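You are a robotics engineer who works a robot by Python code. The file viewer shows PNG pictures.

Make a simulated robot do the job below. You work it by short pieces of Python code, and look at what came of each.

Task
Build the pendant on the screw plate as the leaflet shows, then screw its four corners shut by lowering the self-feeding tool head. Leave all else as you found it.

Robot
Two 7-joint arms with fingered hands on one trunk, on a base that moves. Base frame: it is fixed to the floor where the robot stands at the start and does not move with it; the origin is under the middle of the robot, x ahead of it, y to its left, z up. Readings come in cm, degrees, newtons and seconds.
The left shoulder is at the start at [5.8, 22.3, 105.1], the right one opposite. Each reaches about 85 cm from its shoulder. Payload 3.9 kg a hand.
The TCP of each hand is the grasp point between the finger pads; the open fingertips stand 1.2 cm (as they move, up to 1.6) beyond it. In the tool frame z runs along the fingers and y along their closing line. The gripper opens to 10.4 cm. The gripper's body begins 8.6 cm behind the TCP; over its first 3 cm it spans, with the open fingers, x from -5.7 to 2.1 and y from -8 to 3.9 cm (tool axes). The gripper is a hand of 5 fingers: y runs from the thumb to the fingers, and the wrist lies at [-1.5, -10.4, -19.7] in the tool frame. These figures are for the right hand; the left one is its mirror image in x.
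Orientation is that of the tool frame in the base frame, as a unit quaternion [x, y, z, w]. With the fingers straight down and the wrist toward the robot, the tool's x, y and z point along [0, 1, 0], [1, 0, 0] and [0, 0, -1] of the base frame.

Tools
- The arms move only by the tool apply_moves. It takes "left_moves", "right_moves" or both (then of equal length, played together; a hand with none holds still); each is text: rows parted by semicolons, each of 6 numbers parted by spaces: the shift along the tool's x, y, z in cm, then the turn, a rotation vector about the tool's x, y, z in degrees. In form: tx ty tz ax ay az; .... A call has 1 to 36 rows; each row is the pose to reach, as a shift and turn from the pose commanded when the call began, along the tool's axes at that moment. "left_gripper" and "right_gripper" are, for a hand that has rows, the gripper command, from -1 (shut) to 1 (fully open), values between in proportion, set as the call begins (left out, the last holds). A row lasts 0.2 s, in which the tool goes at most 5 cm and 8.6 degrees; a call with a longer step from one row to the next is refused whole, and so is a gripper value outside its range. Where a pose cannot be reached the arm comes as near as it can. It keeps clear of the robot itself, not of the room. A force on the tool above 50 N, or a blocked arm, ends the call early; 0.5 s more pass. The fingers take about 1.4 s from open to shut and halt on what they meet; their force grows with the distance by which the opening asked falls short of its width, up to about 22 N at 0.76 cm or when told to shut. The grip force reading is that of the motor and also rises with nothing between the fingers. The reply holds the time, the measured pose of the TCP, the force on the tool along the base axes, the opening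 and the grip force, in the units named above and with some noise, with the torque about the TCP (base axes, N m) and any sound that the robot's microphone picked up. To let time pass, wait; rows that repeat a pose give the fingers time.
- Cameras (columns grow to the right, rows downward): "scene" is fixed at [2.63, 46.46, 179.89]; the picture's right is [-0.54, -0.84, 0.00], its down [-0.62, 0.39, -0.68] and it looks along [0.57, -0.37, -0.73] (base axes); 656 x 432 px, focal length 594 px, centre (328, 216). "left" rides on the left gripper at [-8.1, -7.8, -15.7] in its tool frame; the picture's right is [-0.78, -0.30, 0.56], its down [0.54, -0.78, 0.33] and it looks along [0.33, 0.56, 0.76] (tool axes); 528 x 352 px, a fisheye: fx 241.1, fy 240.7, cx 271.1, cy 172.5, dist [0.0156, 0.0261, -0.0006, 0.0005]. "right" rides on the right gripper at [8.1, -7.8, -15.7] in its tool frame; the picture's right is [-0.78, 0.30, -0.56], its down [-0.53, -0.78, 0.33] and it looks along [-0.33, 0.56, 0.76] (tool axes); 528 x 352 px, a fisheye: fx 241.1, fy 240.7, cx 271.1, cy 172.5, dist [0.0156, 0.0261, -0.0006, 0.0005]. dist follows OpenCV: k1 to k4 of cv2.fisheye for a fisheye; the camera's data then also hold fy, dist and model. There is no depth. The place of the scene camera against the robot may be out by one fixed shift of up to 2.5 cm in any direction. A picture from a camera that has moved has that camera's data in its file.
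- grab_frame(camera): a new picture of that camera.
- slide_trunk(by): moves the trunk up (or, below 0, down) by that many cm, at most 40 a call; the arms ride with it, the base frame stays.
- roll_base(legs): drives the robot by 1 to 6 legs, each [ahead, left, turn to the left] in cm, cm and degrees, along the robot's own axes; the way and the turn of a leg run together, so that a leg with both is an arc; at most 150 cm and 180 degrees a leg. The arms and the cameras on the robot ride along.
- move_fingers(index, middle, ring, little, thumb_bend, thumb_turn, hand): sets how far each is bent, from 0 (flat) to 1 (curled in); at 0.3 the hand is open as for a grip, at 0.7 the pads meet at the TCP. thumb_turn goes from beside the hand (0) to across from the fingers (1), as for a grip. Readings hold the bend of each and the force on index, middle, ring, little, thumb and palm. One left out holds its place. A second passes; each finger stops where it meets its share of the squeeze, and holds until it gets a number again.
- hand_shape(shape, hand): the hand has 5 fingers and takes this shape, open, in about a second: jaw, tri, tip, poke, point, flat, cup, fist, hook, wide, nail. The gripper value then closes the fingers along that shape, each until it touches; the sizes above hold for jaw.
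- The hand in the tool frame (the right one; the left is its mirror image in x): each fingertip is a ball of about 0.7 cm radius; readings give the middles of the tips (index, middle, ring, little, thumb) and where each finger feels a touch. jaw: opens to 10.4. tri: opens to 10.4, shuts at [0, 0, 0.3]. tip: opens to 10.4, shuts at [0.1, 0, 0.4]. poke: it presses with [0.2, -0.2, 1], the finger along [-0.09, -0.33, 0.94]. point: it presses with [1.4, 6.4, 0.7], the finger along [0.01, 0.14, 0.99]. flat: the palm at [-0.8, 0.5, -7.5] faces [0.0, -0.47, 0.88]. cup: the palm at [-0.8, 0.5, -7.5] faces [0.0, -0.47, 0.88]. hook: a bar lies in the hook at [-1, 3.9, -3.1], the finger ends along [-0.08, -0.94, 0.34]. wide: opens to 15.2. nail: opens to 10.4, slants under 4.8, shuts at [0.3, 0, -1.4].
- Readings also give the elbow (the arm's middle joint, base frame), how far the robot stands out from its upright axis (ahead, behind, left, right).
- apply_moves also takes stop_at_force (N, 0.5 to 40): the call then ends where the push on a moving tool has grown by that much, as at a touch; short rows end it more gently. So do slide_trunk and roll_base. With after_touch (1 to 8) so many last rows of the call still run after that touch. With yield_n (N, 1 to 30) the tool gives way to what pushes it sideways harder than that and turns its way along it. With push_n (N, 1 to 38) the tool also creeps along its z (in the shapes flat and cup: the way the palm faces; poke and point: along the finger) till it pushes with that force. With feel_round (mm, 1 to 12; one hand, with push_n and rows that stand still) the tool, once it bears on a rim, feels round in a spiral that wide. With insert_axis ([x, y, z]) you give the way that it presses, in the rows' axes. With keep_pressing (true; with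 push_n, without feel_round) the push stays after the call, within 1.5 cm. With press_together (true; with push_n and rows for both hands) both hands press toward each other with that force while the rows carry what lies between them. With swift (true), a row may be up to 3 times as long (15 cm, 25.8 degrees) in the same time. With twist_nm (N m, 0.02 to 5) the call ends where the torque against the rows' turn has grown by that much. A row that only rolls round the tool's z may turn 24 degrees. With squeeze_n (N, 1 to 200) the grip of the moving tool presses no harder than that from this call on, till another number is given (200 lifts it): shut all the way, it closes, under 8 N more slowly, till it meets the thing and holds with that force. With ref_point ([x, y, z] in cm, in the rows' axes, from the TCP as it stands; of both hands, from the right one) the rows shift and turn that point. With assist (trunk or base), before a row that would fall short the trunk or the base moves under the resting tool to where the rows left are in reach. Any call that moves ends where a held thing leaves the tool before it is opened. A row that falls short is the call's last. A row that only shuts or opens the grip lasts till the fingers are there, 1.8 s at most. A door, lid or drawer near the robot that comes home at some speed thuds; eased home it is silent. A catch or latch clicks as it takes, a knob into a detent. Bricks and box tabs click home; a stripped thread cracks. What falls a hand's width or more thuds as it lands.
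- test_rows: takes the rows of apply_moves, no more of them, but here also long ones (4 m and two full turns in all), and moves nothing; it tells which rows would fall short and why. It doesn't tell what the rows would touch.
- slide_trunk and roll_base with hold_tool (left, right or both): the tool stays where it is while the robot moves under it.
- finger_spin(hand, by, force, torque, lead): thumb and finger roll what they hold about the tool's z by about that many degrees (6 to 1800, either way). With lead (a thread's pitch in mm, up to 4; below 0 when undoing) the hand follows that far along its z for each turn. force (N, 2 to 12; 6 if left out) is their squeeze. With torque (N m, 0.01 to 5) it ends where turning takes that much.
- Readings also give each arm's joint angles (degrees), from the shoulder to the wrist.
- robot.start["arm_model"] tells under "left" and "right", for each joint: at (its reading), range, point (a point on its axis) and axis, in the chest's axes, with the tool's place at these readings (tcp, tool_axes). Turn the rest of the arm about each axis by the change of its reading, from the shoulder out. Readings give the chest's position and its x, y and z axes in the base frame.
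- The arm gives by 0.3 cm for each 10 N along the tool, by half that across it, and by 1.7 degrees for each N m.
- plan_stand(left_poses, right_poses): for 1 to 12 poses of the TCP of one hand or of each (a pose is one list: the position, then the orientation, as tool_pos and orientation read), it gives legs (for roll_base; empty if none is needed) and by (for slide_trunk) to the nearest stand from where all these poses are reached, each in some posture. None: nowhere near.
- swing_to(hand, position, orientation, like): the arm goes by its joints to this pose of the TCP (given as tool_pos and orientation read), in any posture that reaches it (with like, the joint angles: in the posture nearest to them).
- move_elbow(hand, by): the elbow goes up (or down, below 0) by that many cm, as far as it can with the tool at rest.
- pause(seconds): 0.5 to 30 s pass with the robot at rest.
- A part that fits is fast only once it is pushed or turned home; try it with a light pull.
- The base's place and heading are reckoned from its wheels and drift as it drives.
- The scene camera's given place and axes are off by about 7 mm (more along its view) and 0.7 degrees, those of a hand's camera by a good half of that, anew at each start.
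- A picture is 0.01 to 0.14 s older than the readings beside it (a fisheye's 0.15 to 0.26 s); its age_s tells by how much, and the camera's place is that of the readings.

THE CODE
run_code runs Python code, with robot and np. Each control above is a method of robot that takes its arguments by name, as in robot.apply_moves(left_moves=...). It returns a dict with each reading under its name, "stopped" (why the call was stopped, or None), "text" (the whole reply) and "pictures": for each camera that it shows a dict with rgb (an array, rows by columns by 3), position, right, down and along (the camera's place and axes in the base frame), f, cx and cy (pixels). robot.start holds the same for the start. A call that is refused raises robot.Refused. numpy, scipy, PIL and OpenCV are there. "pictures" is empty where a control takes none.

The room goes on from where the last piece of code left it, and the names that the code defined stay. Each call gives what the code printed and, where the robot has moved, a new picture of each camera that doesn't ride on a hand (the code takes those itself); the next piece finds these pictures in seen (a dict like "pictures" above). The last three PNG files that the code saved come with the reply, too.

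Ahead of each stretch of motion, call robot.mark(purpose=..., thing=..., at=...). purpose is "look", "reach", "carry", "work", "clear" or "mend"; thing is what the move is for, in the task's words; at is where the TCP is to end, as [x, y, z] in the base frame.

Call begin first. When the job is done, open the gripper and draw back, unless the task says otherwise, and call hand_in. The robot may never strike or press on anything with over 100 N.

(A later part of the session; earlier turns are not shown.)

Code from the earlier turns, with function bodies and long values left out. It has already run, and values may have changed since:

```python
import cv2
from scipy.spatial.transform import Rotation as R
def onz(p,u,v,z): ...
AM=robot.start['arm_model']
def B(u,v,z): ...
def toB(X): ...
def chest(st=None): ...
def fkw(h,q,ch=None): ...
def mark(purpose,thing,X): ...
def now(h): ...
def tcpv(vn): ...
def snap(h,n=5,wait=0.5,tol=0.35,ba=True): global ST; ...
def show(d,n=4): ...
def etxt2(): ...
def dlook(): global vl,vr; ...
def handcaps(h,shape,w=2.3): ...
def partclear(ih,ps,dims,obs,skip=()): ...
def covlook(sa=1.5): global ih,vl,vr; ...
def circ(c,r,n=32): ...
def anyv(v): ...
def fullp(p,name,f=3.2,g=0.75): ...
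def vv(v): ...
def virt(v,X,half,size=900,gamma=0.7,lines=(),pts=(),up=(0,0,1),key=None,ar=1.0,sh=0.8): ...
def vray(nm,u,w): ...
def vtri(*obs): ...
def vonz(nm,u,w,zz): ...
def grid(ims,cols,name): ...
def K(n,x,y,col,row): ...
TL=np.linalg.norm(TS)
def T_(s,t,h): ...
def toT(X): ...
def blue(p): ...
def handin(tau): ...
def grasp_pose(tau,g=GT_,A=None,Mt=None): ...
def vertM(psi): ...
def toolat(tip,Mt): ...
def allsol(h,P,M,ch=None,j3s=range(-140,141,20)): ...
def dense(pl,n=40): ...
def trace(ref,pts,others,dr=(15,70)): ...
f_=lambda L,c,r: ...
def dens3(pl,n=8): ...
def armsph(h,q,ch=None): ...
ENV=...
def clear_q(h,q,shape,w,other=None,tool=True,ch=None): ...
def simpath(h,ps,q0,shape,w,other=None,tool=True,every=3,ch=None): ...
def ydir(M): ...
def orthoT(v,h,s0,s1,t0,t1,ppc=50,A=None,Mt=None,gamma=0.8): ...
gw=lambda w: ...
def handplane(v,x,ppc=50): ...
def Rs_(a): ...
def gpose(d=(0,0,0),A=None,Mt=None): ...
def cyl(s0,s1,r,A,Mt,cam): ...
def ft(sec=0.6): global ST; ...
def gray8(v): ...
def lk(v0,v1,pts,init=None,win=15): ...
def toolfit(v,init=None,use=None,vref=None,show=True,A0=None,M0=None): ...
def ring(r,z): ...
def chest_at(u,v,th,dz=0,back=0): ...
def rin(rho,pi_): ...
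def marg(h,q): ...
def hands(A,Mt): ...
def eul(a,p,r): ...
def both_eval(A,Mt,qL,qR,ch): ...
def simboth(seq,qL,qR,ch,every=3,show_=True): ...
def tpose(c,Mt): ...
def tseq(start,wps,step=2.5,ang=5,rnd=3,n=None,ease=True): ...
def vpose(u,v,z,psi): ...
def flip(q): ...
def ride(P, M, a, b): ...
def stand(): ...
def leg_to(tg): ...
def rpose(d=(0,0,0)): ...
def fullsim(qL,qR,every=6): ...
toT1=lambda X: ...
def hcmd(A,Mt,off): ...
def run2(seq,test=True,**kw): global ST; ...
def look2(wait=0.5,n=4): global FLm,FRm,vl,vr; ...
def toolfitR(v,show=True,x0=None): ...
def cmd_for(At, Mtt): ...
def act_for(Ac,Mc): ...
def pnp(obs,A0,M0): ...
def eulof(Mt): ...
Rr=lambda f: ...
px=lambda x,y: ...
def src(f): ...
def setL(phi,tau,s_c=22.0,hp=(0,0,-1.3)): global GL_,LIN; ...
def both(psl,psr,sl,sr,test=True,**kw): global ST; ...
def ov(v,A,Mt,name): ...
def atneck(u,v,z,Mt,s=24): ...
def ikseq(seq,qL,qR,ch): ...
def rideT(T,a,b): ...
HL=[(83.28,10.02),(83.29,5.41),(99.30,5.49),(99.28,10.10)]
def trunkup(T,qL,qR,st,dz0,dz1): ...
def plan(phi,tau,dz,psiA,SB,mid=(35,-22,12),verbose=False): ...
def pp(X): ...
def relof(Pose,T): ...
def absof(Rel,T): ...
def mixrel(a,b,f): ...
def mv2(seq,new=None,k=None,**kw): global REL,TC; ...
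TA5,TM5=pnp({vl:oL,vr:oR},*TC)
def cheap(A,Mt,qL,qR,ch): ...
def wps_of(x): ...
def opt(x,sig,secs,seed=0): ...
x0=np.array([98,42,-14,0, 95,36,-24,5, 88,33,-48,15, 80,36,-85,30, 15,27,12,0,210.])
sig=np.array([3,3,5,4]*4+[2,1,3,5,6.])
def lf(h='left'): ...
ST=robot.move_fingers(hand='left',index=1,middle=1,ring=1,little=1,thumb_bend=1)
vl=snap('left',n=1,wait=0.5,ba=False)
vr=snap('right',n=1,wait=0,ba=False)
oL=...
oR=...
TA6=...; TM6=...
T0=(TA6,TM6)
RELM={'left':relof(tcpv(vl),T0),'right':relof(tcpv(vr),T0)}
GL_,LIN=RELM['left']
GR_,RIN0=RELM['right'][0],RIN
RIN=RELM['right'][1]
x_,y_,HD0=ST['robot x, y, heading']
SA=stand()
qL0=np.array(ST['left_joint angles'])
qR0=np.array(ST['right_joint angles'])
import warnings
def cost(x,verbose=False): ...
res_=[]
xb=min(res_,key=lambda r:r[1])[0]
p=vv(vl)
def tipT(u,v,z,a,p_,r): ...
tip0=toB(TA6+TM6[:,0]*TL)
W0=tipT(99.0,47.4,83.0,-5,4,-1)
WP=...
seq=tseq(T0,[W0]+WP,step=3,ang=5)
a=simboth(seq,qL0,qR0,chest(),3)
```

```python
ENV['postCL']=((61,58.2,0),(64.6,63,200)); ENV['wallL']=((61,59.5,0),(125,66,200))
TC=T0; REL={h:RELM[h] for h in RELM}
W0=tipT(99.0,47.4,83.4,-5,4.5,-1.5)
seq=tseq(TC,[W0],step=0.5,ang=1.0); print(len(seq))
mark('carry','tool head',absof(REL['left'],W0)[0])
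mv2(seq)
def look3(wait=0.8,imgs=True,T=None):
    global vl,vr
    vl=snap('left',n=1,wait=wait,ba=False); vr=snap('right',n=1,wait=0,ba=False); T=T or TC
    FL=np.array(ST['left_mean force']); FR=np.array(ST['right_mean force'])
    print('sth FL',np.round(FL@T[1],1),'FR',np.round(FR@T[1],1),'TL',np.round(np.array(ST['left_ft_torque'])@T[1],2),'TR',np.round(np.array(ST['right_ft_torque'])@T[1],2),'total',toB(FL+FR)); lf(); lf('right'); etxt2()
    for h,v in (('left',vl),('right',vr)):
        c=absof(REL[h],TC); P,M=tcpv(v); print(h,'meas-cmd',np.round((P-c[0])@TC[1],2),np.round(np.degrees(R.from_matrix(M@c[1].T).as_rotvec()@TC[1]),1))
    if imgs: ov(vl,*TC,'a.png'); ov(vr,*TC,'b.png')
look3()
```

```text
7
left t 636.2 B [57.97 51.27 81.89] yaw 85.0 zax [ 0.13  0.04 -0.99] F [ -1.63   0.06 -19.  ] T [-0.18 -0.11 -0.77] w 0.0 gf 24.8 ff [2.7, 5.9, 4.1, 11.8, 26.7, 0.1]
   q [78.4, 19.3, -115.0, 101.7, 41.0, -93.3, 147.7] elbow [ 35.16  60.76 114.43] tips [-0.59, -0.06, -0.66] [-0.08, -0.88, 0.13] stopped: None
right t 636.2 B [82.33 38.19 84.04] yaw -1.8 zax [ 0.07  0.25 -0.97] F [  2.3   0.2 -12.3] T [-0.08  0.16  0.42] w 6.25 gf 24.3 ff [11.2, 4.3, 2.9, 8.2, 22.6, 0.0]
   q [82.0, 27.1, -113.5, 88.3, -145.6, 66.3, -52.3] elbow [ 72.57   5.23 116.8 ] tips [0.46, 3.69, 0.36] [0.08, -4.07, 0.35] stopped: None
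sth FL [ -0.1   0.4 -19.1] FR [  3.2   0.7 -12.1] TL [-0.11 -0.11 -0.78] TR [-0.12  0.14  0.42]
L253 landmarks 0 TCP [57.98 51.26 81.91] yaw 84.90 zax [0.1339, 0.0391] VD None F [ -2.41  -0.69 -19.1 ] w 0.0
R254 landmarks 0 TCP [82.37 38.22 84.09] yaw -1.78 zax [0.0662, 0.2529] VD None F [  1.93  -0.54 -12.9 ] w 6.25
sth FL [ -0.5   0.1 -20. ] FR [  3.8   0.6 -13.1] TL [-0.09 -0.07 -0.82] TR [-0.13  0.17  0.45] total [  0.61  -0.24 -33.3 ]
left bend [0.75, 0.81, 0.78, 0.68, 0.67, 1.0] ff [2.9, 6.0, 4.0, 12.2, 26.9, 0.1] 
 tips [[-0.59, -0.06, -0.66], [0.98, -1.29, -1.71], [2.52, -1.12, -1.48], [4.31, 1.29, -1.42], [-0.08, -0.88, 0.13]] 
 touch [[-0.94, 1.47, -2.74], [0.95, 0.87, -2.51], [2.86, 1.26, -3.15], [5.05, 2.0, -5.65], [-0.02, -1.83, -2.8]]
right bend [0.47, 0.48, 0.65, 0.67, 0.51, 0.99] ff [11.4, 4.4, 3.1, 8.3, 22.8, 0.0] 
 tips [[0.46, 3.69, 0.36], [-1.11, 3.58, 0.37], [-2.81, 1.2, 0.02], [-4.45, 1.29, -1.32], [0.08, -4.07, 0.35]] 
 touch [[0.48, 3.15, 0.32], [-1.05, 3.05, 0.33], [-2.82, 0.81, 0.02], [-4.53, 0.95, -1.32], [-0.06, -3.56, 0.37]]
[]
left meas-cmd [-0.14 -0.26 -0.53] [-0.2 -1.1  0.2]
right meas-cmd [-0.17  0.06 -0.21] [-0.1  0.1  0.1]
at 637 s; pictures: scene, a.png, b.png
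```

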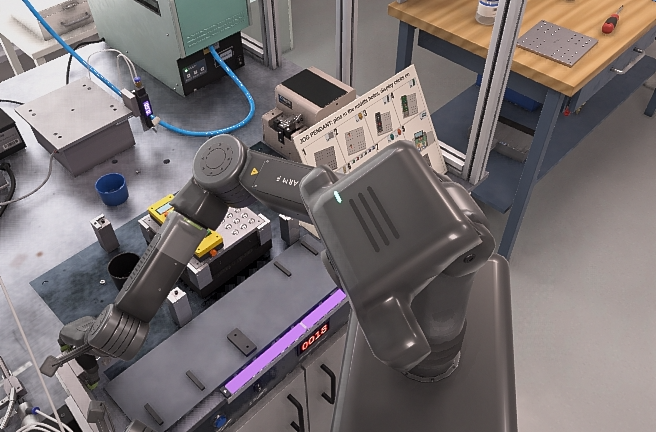

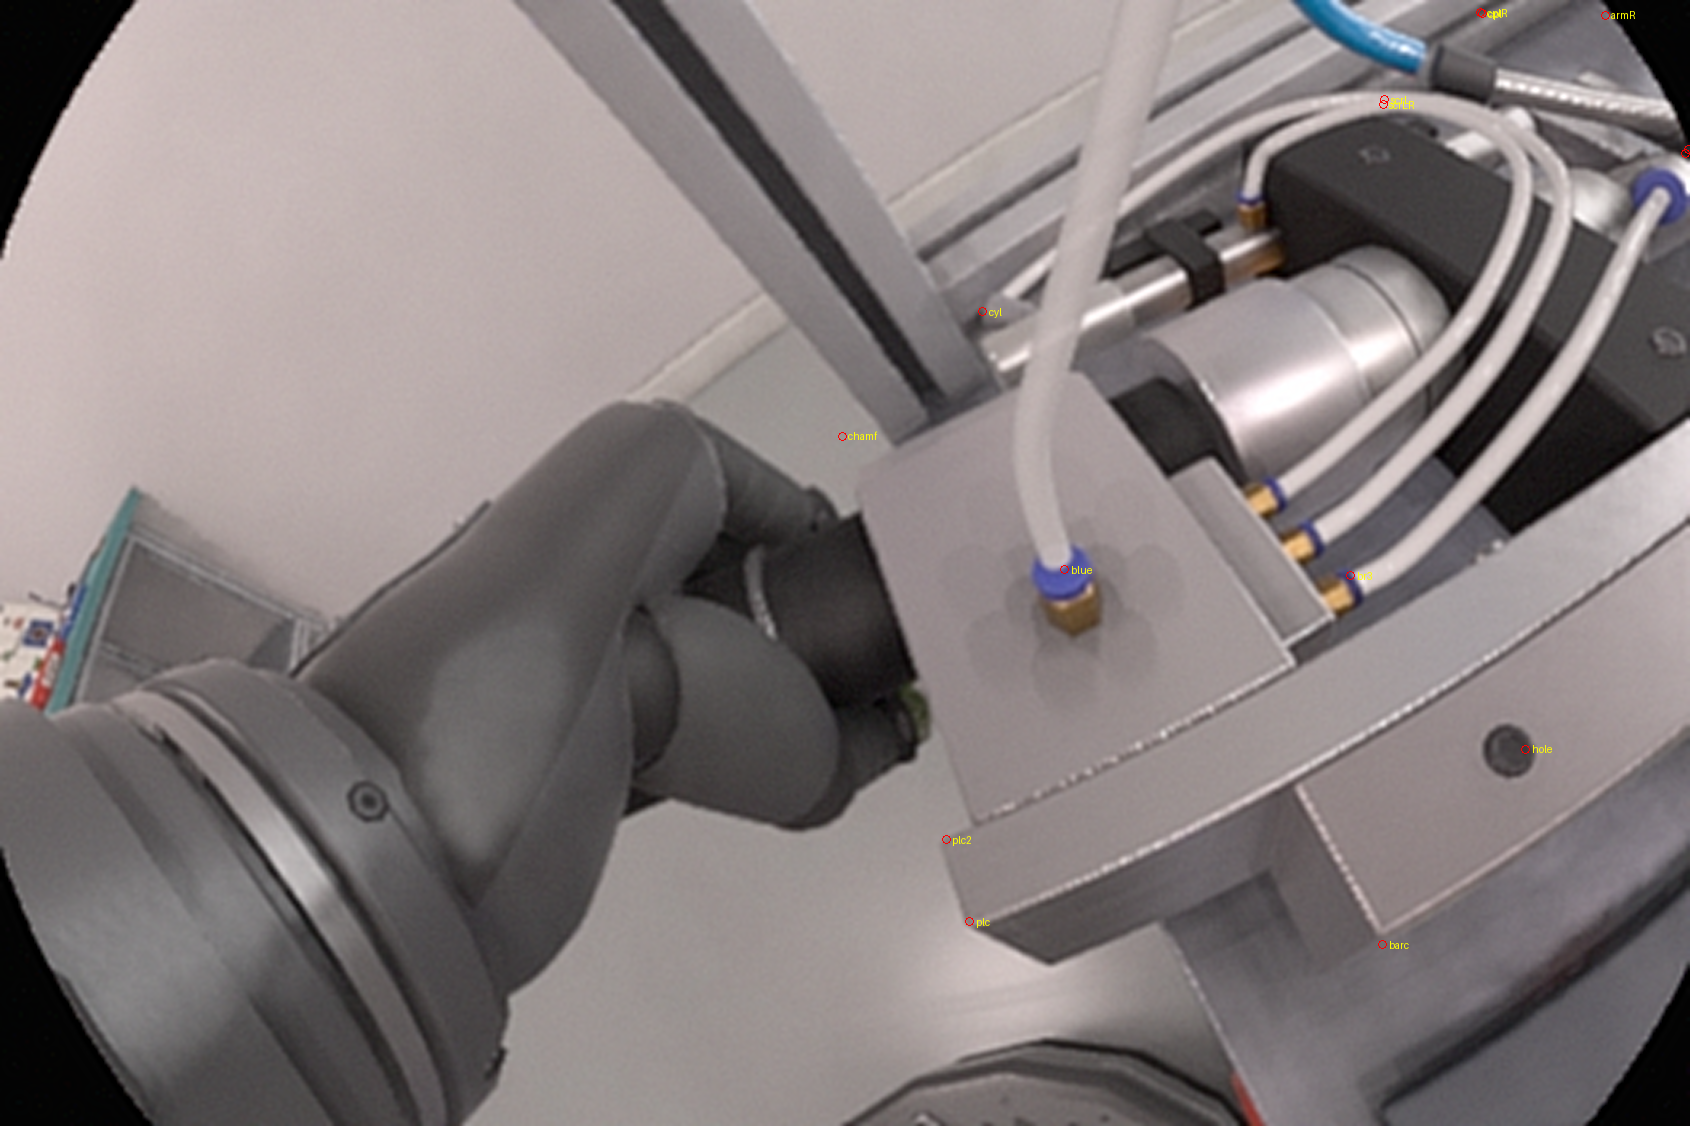

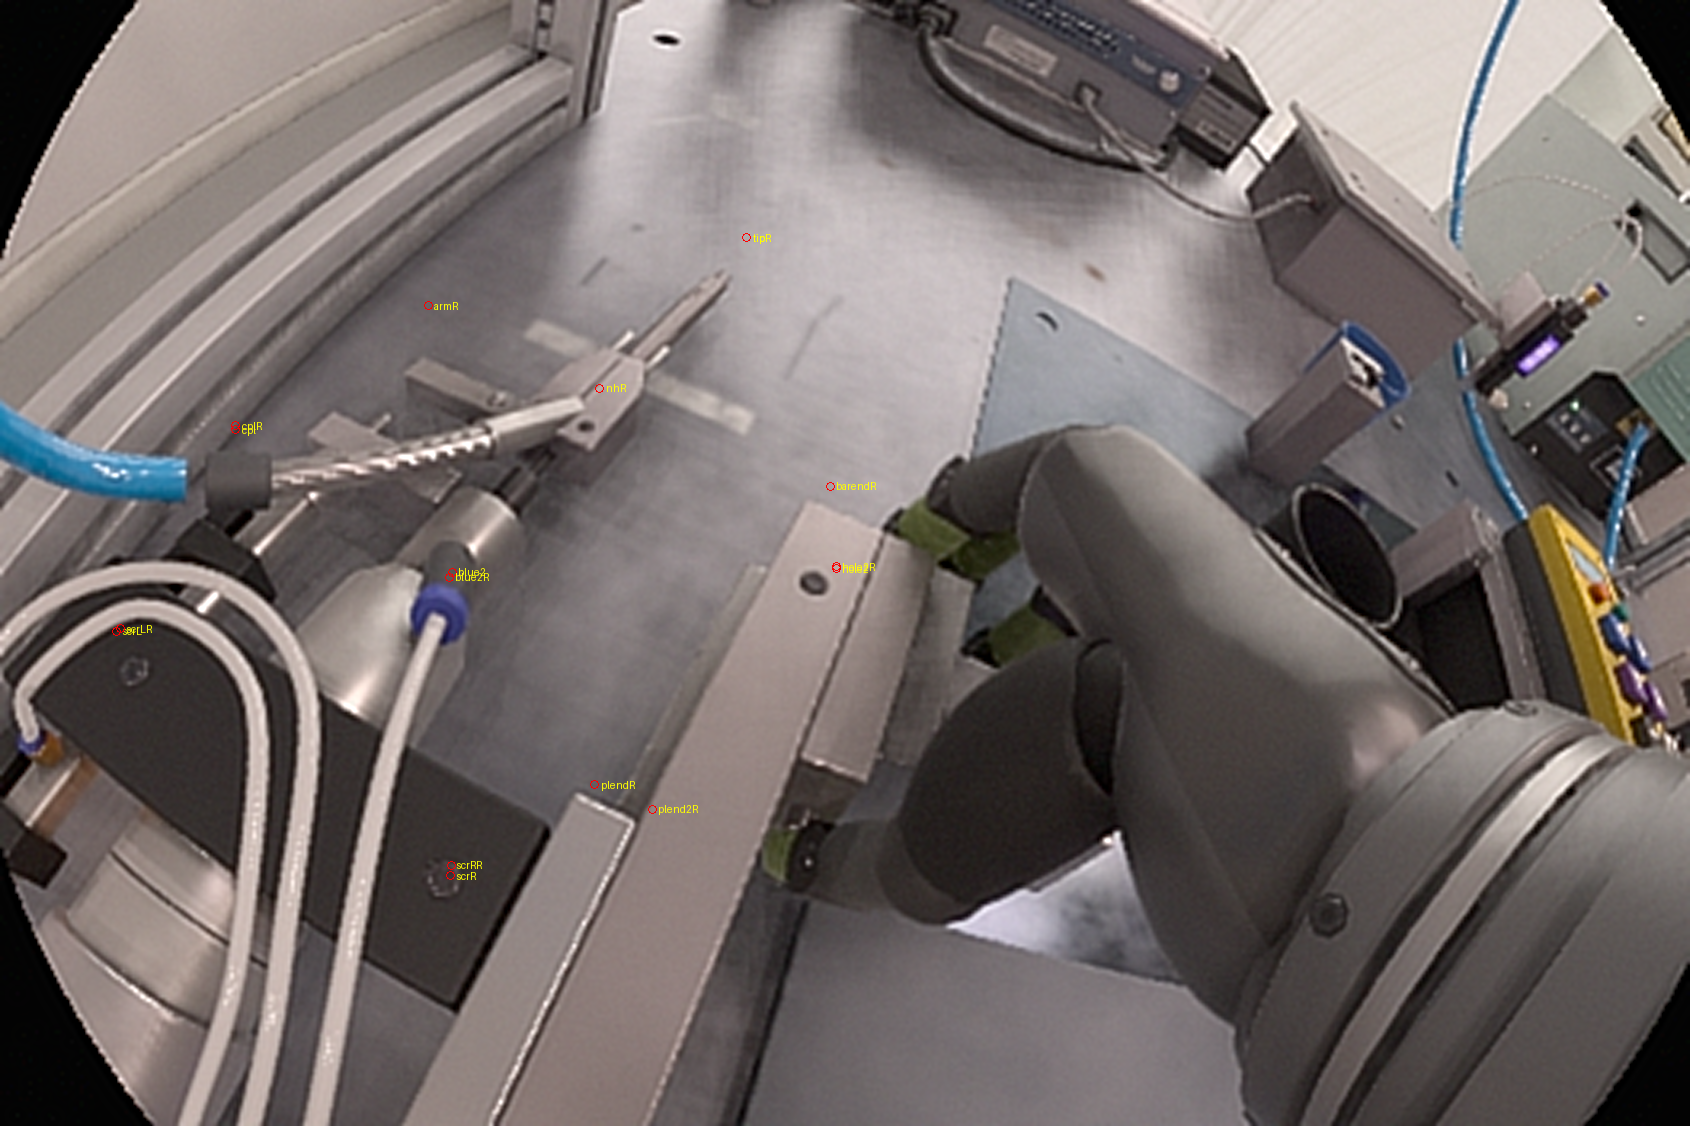

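```python
oL=dict(hole=(1508,750),scrL=(1374,154),scrR=(1668,341),blue=(1062,573),barc=(1381,931),plc=(970,924),plc2=(945,845),cpl=(1463,70),cyl=(992,357),blue2=(1660,197))
oR=dict(hole2R=(814,582),scrRR=(443,877),scrLR=(134,669),nhR=(586,426),blue2R=(439,614),barendR=(808,502),tipR=(727,273),cplR=(238,480),plend2R=(632,820))
for ob in ({vl:oL},{vr:oR},{vl:oL,vr:oR}):
    TA7,TM7=pnp(ob,*TC); print(toB(TA7),eulof(TM7),'neck',toB(TA7+TM7@[22,0,0]),'tip',toB(TA7+TM7[:,0]*TL))
print('low pts',[round((TA7+TM7@np.array(p_))[2],2) for p_ in ((40.1,4.5,-2.4),(40.1,6,-1.5),(29,2,-2.4),(50.15,-7.4,-2.4),(47.7,-17.5,-2.2),(52,6,-0.5))])
# tracker for the right camera, referenced to this view
KR=['hole2R','scrRR','scrLR','nhR','blue2R','barendR','tipR','cplR','plend2R']
REFR=vr; PXR0=np.array([px(*oR[k]) for k in KR],np.float32)
def trackR(v,init=None):
    p0_=PXR0.reshape(-1,1,2); p1=(PXR0 if init is None else np.array(init,np.float32)).reshape(-1,1,2).copy()
    p1=cv2.calcOpticalFlowPyrLK(gray8(REFR),gray8(v),p0_,p1,winSize=(11,11),maxLevel=1,flags=cv2.OPTFLOW_USE_INITIAL_FLOW,criteria=(3,50,0.001))[0].reshape(-1,2)
    return p1
vr2=snap('right',n=1,wait=1.0,ba=False); print(np.round(trackR(vr2)-PXR0,2).tolist()); print(toB(ST['left_mean force']),toB(ST['right_mean force']))
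```

```text
res [0.9 0.8 1.2 3.  2.4 0.7 0.8 0.9 1.1 0.6]
[36.63 52.38 88.44] [-4.33  6.45 -5.85] neck [58.43 50.73 85.96] tip [98.61 47.69 81.41]
res [0.4 0.7 0.6 0.3 1.4 0.6 0.2 0.3 0.8]
[36.54 52.45 88.11] [-4.47  5.86 -6.39] neck [58.36 50.74 85.86] tip [98.57 47.6  81.72]
res [0.1 0.9 1.3 3.7 3.4 0.8 0.4 0.7 0.9 0.5 0.7 0.7 1.  0.4 1.8 1.  0.5 0.8 1.3]
[36.6 52.4 88.2] [-4.37  6.07 -6.04] neck [58.41 50.73 85.88] tip [98.62 47.66 81.59]
low pts [np.float64(81.12), np.float64(81.85), np.float64(82.56), np.float64(81.3), np.float64(82.82), np.float64(81.59)]
R255 landmarks 0 TCP [82.37 38.22 84.08] yaw -1.78 zax [0.0662, 0.2529] VD None F [  2.55  -0.06 -12.7 ] w 6.25
[[0.009999999776482582, 0.029999999329447746], [-0.05000000074505806, -0.20999999344348907], [0.07999999821186066, -0.10000000149011612], [-0.07000000029802322, 0.18000000715255737], [0.009999999776482582, -0.1599999964237213], [-0.8199999928474426, -0.550000011920929], [-0.6700000166893005, 0.7400000095367432], [-0.5699999928474426, 0.7400000095367432], [0.03999999910593033, -0.20000000298023224]]
[ -1.83  -0.31 -19.8 ] [  2.76  -0.17 -13.52]
at 638 s; pictures: scene
```

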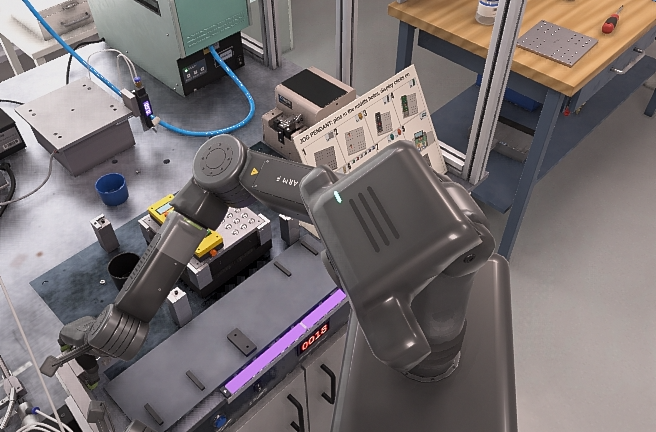

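```python
def rebase(Tact):
    global TC,REL,GL_,LIN,GR_,RIN
    REL={h:relof(absof(REL[h],TC),Tact) for h in REL}; TC=Tact
    m={h:relof(tcpv(v),Tact) for h,v in (('left',vl),('right',vr))}; GL_,LIN=m['left']; GR_,RIN=m['right']
    print('in tool: L',np.round(GL_,2),'R',np.round(GR_,2))
def bias(dl=(0,0,0),dr=(0,0,0)): return {'left':(REL['left'][0]+dl,REL['left'][1]),'right':(REL['right'][0]+dr,REL['right'][1])}
def qs(): return np.array(ST['left_joint angles']),np.array(ST['right_joint angles'])
rebase((TA7,TM7))
WP=[tipT(94.5,37.5,82.4,-17,13.5,-4.5),tipT(92.5,30,82.3,-30.5,31,6.5),tipT(91.5,31.5,82.5,-38,59,9.5),tipT(80.5,45,83.5,-81,90,23)]
seq=tseq(TC,[tipT(98.4,47,82.3,-5,7.5,-6)]+WP[:2],step=1.6,ang=2.5,rnd=2); print(len(seq))
a=simboth(seq,*qs(),chest(),4); print(a[2:4],{k:round(v,1) for k,v in a[4].items() if v<5})
if a[2]>5:
    mark('carry','tool head',absof(REL['left'],seq[-1])[0])
    mv2(seq,bias(dr=(-0.35,0,0))); look3()
```

```text
in tool: L [21.95  0.91 -3.92] R [ 46.89 -10.67  -0.28]
19
0 tip [99 47 82] L [  79   19 -114  102   42  -94  147] 0.0 R [  83   28 -113   89 -144   66  -53] 0.0 {'Tbench': 1.1, 'TpostCL': 1.8, 'Ttray': 2.4}
4 tip [96 41 82] L [  85   21 -115  109   45  -96  140] 0.0 R [  83   34 -111  101 -142   75  -45] 0.0 {'Tbench': 1.6, 'Ttray': 2.7, 'TpostCL': 3.6}
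8 tip [94 36 82] L [  90   20 -115  112   48  -98  132] 0.0 R [  83   39 -109  109 -140   79  -36] 0.0 {'Tbench': 1.6, 'Ttray': 3.1, 'LR': 4.8}
12 tip [94 33 82] L [  96   16 -114  111   52 -101  122] 0.0 R [  82   44 -107  114 -138   77  -30] 0.0 {'Tbench': 1.6, 'Ttray': 3.9, 'LR': 4.8}
16 tip [93 31 82] L [ 101   12 -113  108   54 -102  111] 0.0 R [  81   49 -104  118 -137   75  -23] 0.0 {'Tbench': 1.6, 'Ttray': 4.8, 'LR': 4.8}
18 tip [93 30 82] L [ 103   11 -113  107   55 -102  108] 0.0 R [  80   50 -104  119 -137   75  -22] 0.0 {'Tbench': 1.6, 'LT': 4.7, 'LR': 4.8}
(np.float64(12.864549679542804), np.float64(0.01990371294651727)) {'Tbench': np.float64(1.1), 'Ttray': np.float64(2.4), 'TwallL': np.float64(2.9), 'TpostCL': np.float64(1.8), 'LR': np.float64(4.8), 'LT': np.float64(4.7)}
left t 642.6 B [61.39 49.78 99.91] yaw 51.0 zax [-0.13  0.37 -0.92] F [ -3.9    4.98 -17.8 ] T [-0.31  0.42 -0.7 ] w 0.0 gf 26.7 ff [2.4, 6.2, 4.2, 12.0, 27.6, 0.0]
   q [101.8, 10.8, -112.1, 106.3, 54.9, -103.4, 107.4] elbow [ 38.77  57.83 127.73] tips [-0.59, -0.06, -0.66] [-0.11, -0.95, 0.19] stopped: None
right t 642.6 B [74.57 27.92 89.02] yaw -30.2 zax [-0.05  0.56 -0.83] F [  3.96  -5.61 -17.4 ] T [0.28 0.13 0.45] w 6.29 gf 26.4 ff [14.6, 5.8, 4.1, 9.5, 19.4, 0.0]
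   q [79.6, 49.7, -103.5, 119.0, -137.3, 75.1, -20.6] elbow [ 72.63  -7.63 117.39] tips [0.41, 3.71, 0.46] [0.02, -4.0, 0.26] stopped: None
sth FL [  4.1   0.2 -18.4] FR [ 14.3  -4.1 -11.3] TL [-0.05  0.11 -0.86] TR [-0.09  0.31  0.44]
L256 landmarks 0 TCP [61.44 49.74 99.94] yaw 51.06 zax [-0.13, 0.3718] VD None F [ -4.46   5.21 -17.2 ] w 0.0
R257 landmarks 0 TCP [74.68 27.96 88.95] yaw -30.35 zax [-0.0472, 0.5612] VD None F [  4.53  -5.84 -17.6 ] w 6.29
sth FL [  3.4   0.4 -18.6] FR [ 14.5  -3.9 -11.3] TL [-0.09  0.11 -0.88] TR [-0.12  0.37  0.43] total [ -0.17   0.09 -34.99]
left bend [0.75, 0.81, 0.78, 0.68, 0.67, 1.0] ff [2.3, 6.0, 4.3, 12.4, 28.1, 0.1] 
 tips [[-0.59, -0.06, -0.66], [0.98, -1.29, -1.71], [2.52, -1.12, -1.48], [4.31, 1.29, -1.42], [-0.11, -0.95, 0.19]] 
 touch [[-0.88, 1.44, -2.6], [0.86, 0.94, -2.55], [2.88, 1.26, -3.11], [5.04, 1.99, -5.55], [0.02, -1.86, -2.74]]
right bend [0.47, 0.47, 0.64, 0.66, 0.51, 1.0] ff [14.5, 5.8, 4.2, 9.4, 19.5, 0.0] 
 tips [[0.41, 3.71, 0.46], [-1.08, 3.65, 0.37], [-2.88, 1.36, 0.14], [-4.45, 1.29, -1.32], [0.02, -4.0, 0.26]] 
 touch [[0.49, 3.36, 0.38], [-1.08, 3.17, 0.38], [-2.78, 0.93, 0.04], [-4.54, 0.99, -1.29], [0.02, -3.49, 0.47]]
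[]
left meas-cmd [-0.14 -0.33 -0.57] [-0.6 -0.   0.1]
right meas-cmd [ 0.15 -0.17 -0.37] [ 0.   0.3 -0.2]
at 644 s; pictures: scene, a.png, b.png
```

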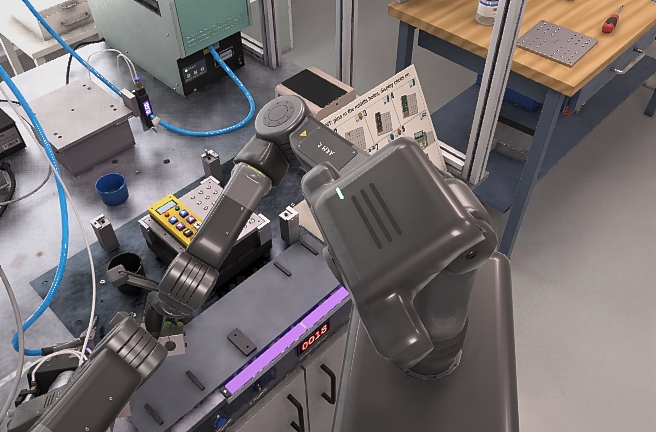

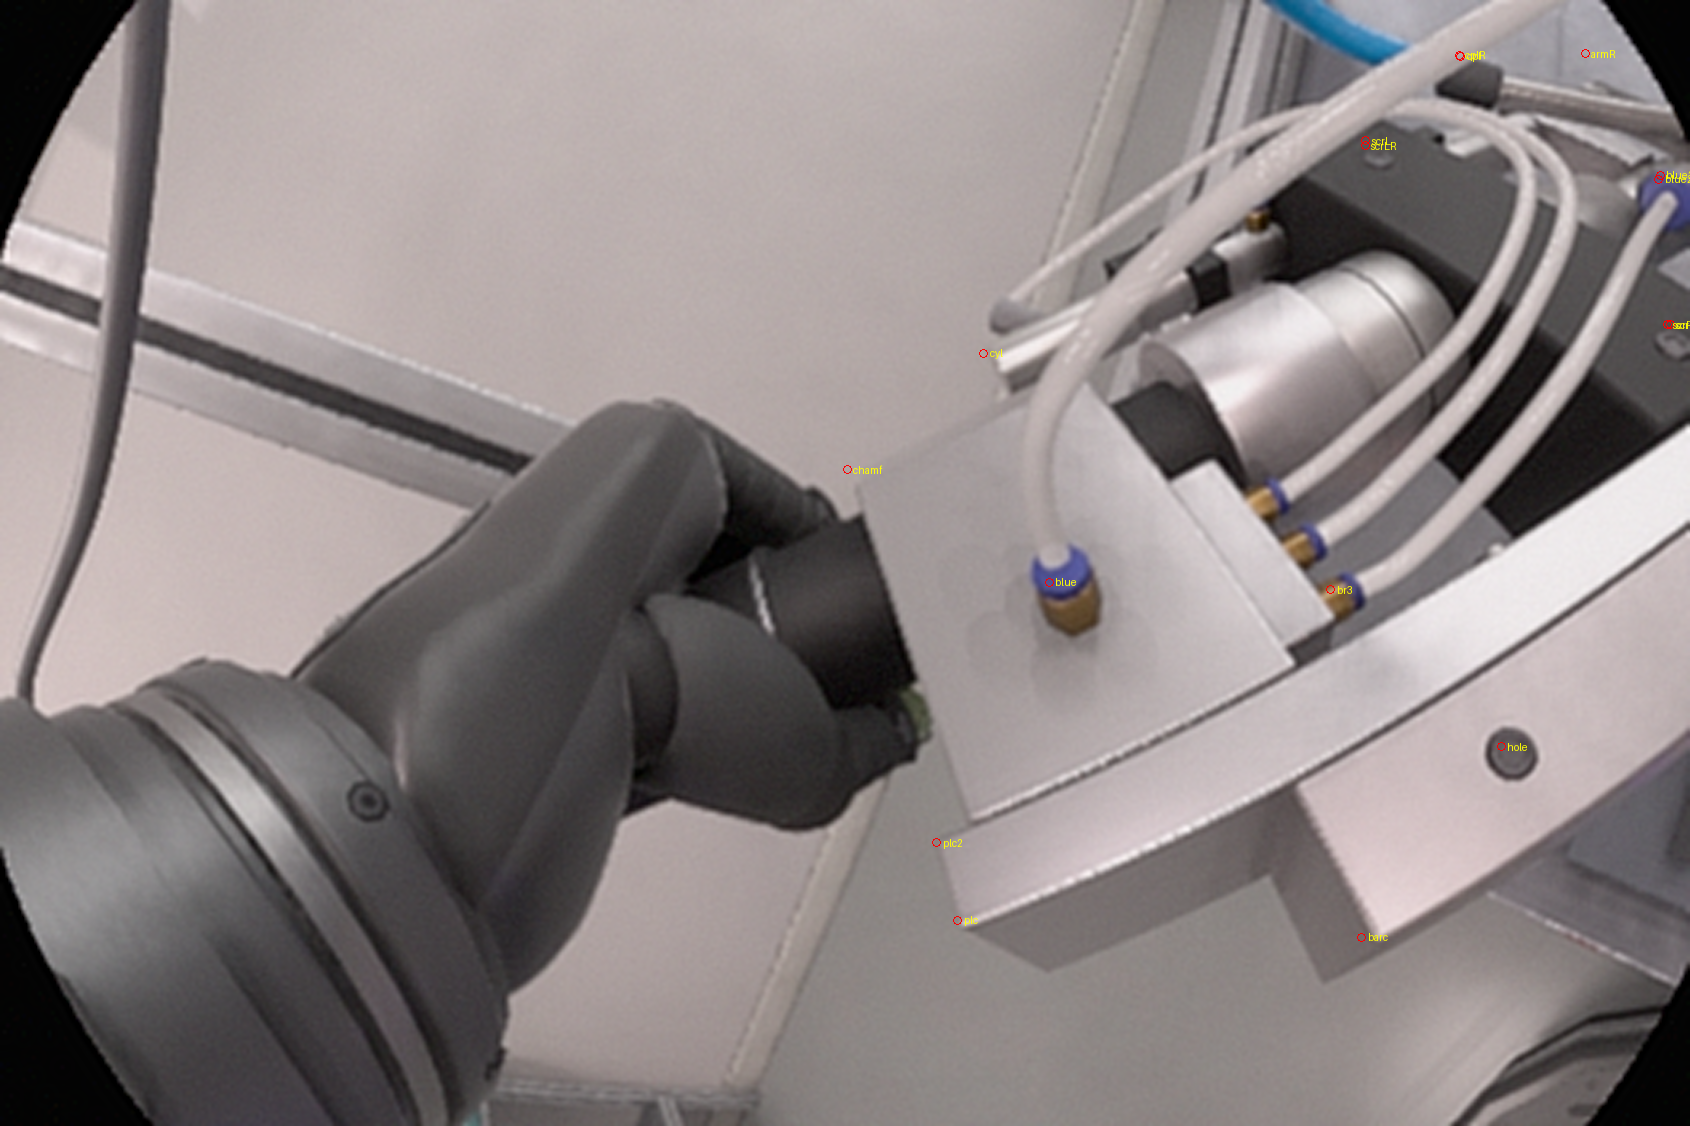

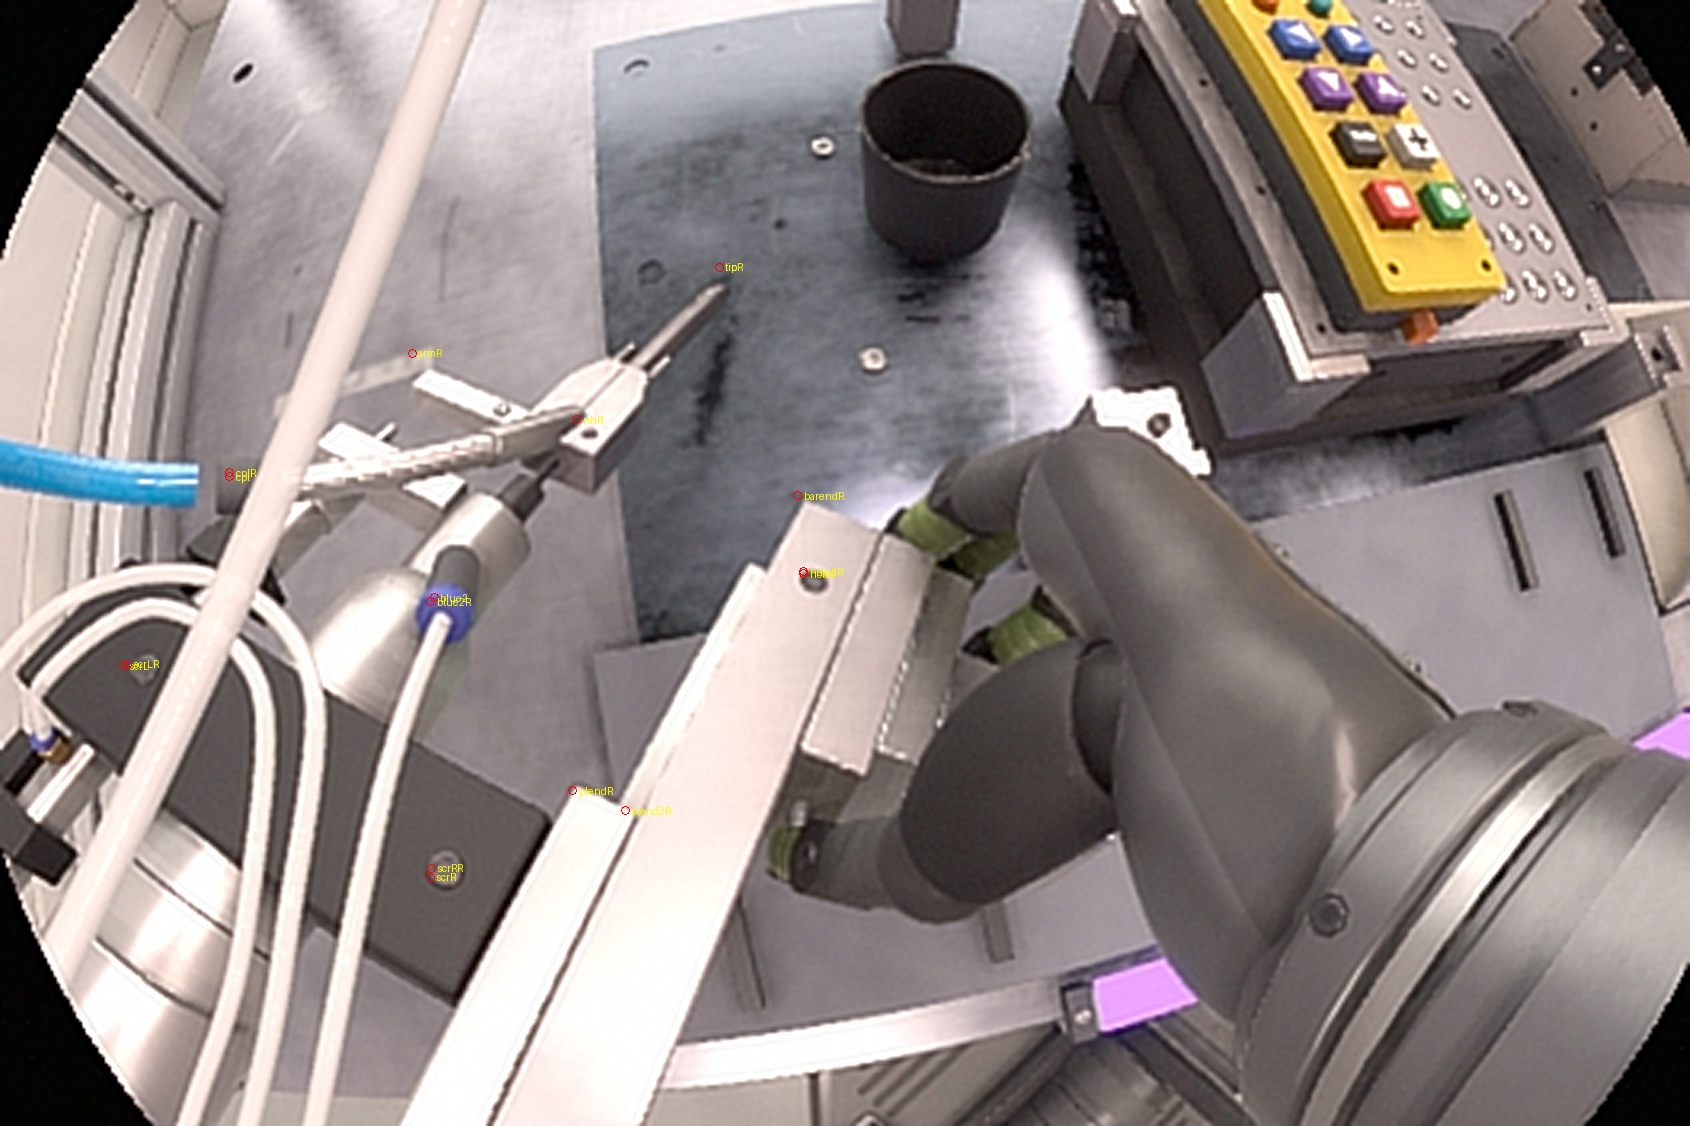

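```python
seq=tseq(TC,[tipT(91.5,31.2,82.8,-38,59,9.5)],step=2.0,ang=3,rnd=2); print(len(seq))
a=simboth(seq,*qs(),chest(),4); print(a[2:4],{k:round(v,1) for k,v in a[4].items() if v<5})
if a[2]>5:
    mark('carry','tool head',absof(REL['left'],seq[-1])[0])
    mv2(seq,bias(dr=(-0.1,0,0))); look3()
```

```text
12
0 tip [93 30 82] L [ 102   11 -112  105   55 -103  106] 0.0 R [  80   50 -103  118 -136   74  -22] 0.0 {'Tbench': 1.5, 'LT': 4.4, 'LR': 4.8}
4 tip [92 30 82] L [ 108    2 -110   91   60 -104   88] 0.0 R [  81   55  -99  116 -126   66  -25] 0.0 {'Tbench': 1.4, 'LT': 4.1, 'TpostCL': 4.2}
8 tip [92 31 82] L [ 112   -8 -110   73   63 -103   68] 0.0 R [  81   58  -96  113 -114   60  -28] 0.0 {'Tbench': 1.7, 'TpostCL': 3.9, 'LR': 4.8}
11 tip [92 31 83] L [ 113  -14 -111   62   63 -102   56] 0.0 R [  81   60  -94  112 -108   57  -30] 0.0 {'Tbench': 2.2, 'LR': 4.8, 'TpostCL': 5.7}
(np.float64(8.503011037145741), np.float64(0.017761263674441648)) {'Tbench': np.float64(1.4), 'TwallL': np.float64(4.3), 'TpostCL': np.float64(3.1), 'LR': np.float64(4.8), 'LT': np.float64(3.9)}
left t 646.4 B [ 73.5   47.16 115.57] yaw 36.3 zax [-0.37  0.66 -0.66] F [ -1.32   3.68 -17.9 ] T [ 0.02  0.83 -0.34] w 0.0 gf 23.2 ff [1.7, 5.4, 4.1, 11.6, 24.6, 0.0]
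   q [105.6, -13.4, -98.6, 60.5, 48.0, -110.9, 49.6] elbow [ 45.82  45.52 129.76] tips [-0.59, -0.06, -0.66] [-0.11, -0.95, 0.19] stopped: None
right t 646.4 B [76.84 28.99 95.22] yaw -38.3 zax [-0.2   0.8  -0.56] F [  1.12  -3.22 -16.8 ] T [ 0.41 -0.09  0.28] w 6.29 gf 28.0 ff [15.5, 6.2, 4.6, 9.7, 19.3, 0.1]
   q [81.3, 60.6, -93.2, 113.9, -109.2, 58.0, -27.9] elbow [ 71.06 -13.43 119.05] tips [0.49, 3.76, 0.44] [0.11, -3.92, 0.24] stopped: None
sth FL [ 13.6   0.1 -12.2] FR [15.9 -2.8 -5.8] TL [ 0.04  0.56 -0.7 ] TR [-0.04  0.25  0.43]
L258 landmarks 0 TCP [ 73.44  47.16 115.64] yaw 36.34 zax [-0.3666, 0.6565] VD None F [ -0.89   3.79 -17.  ] w 0.0
R259 landmarks 0 TCP [76.92 28.83 95.19] yaw -38.36 zax [-0.1968, 0.8019] VD None F [  0.24  -3.95 -17.4 ] w 6.29
sth FL [ 13.2  -0.  -11.6] FR [16.7 -3.5 -6.2] TL [ 0.09  0.55 -0.7 ] TR [-0.11  0.3   0.42] total [ -0.52  -0.29 -34.94]
left bend [0.75, 0.81, 0.78, 0.68, 0.67, 1.0] ff [1.7, 5.4, 4.1, 11.8, 24.6, 0.0] 
 tips [[-0.59, -0.06, -0.66], [0.98, -1.29, -1.71], [2.52, -1.12, -1.48], [4.18, 1.22, -1.37], [-0.11, -0.95, 0.19]] 
 touch [[-0.87, 1.54, -2.73], [0.92, 0.93, -2.54], [2.89, 1.25, -3.08], [5.05, 2.04, -5.55], [-0.1, -1.8, -3.01]]
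right bend [0.46, 0.47, 0.64, 0.66, 0.52, 1.0] ff [15.4, 6.2, 4.6, 9.8, 19.2, 0.0] 
 tips [[0.49, 3.76, 0.44], [-1.16, 3.7, 0.36], [-2.88, 1.36, 0.14], [-4.45, 1.29, -1.32], [0.11, -3.92, 0.24]] 
 touch [[0.53, 3.38, 0.28], [-1.05, 3.29, 0.29], [-2.81, 1.0, 0.0], [-4.53, 1.01, -1.25], [0.03, -3.58, 0.42]]
[]
left meas-cmd [-0.07 -0.31 -0.53] [-1.2  0.5 -0.2]
right meas-cmd [ 0.17 -0.31 -0.33] [0.4 0.1 0. ]
at 648 s; pictures: scene, a.png, b.png
```

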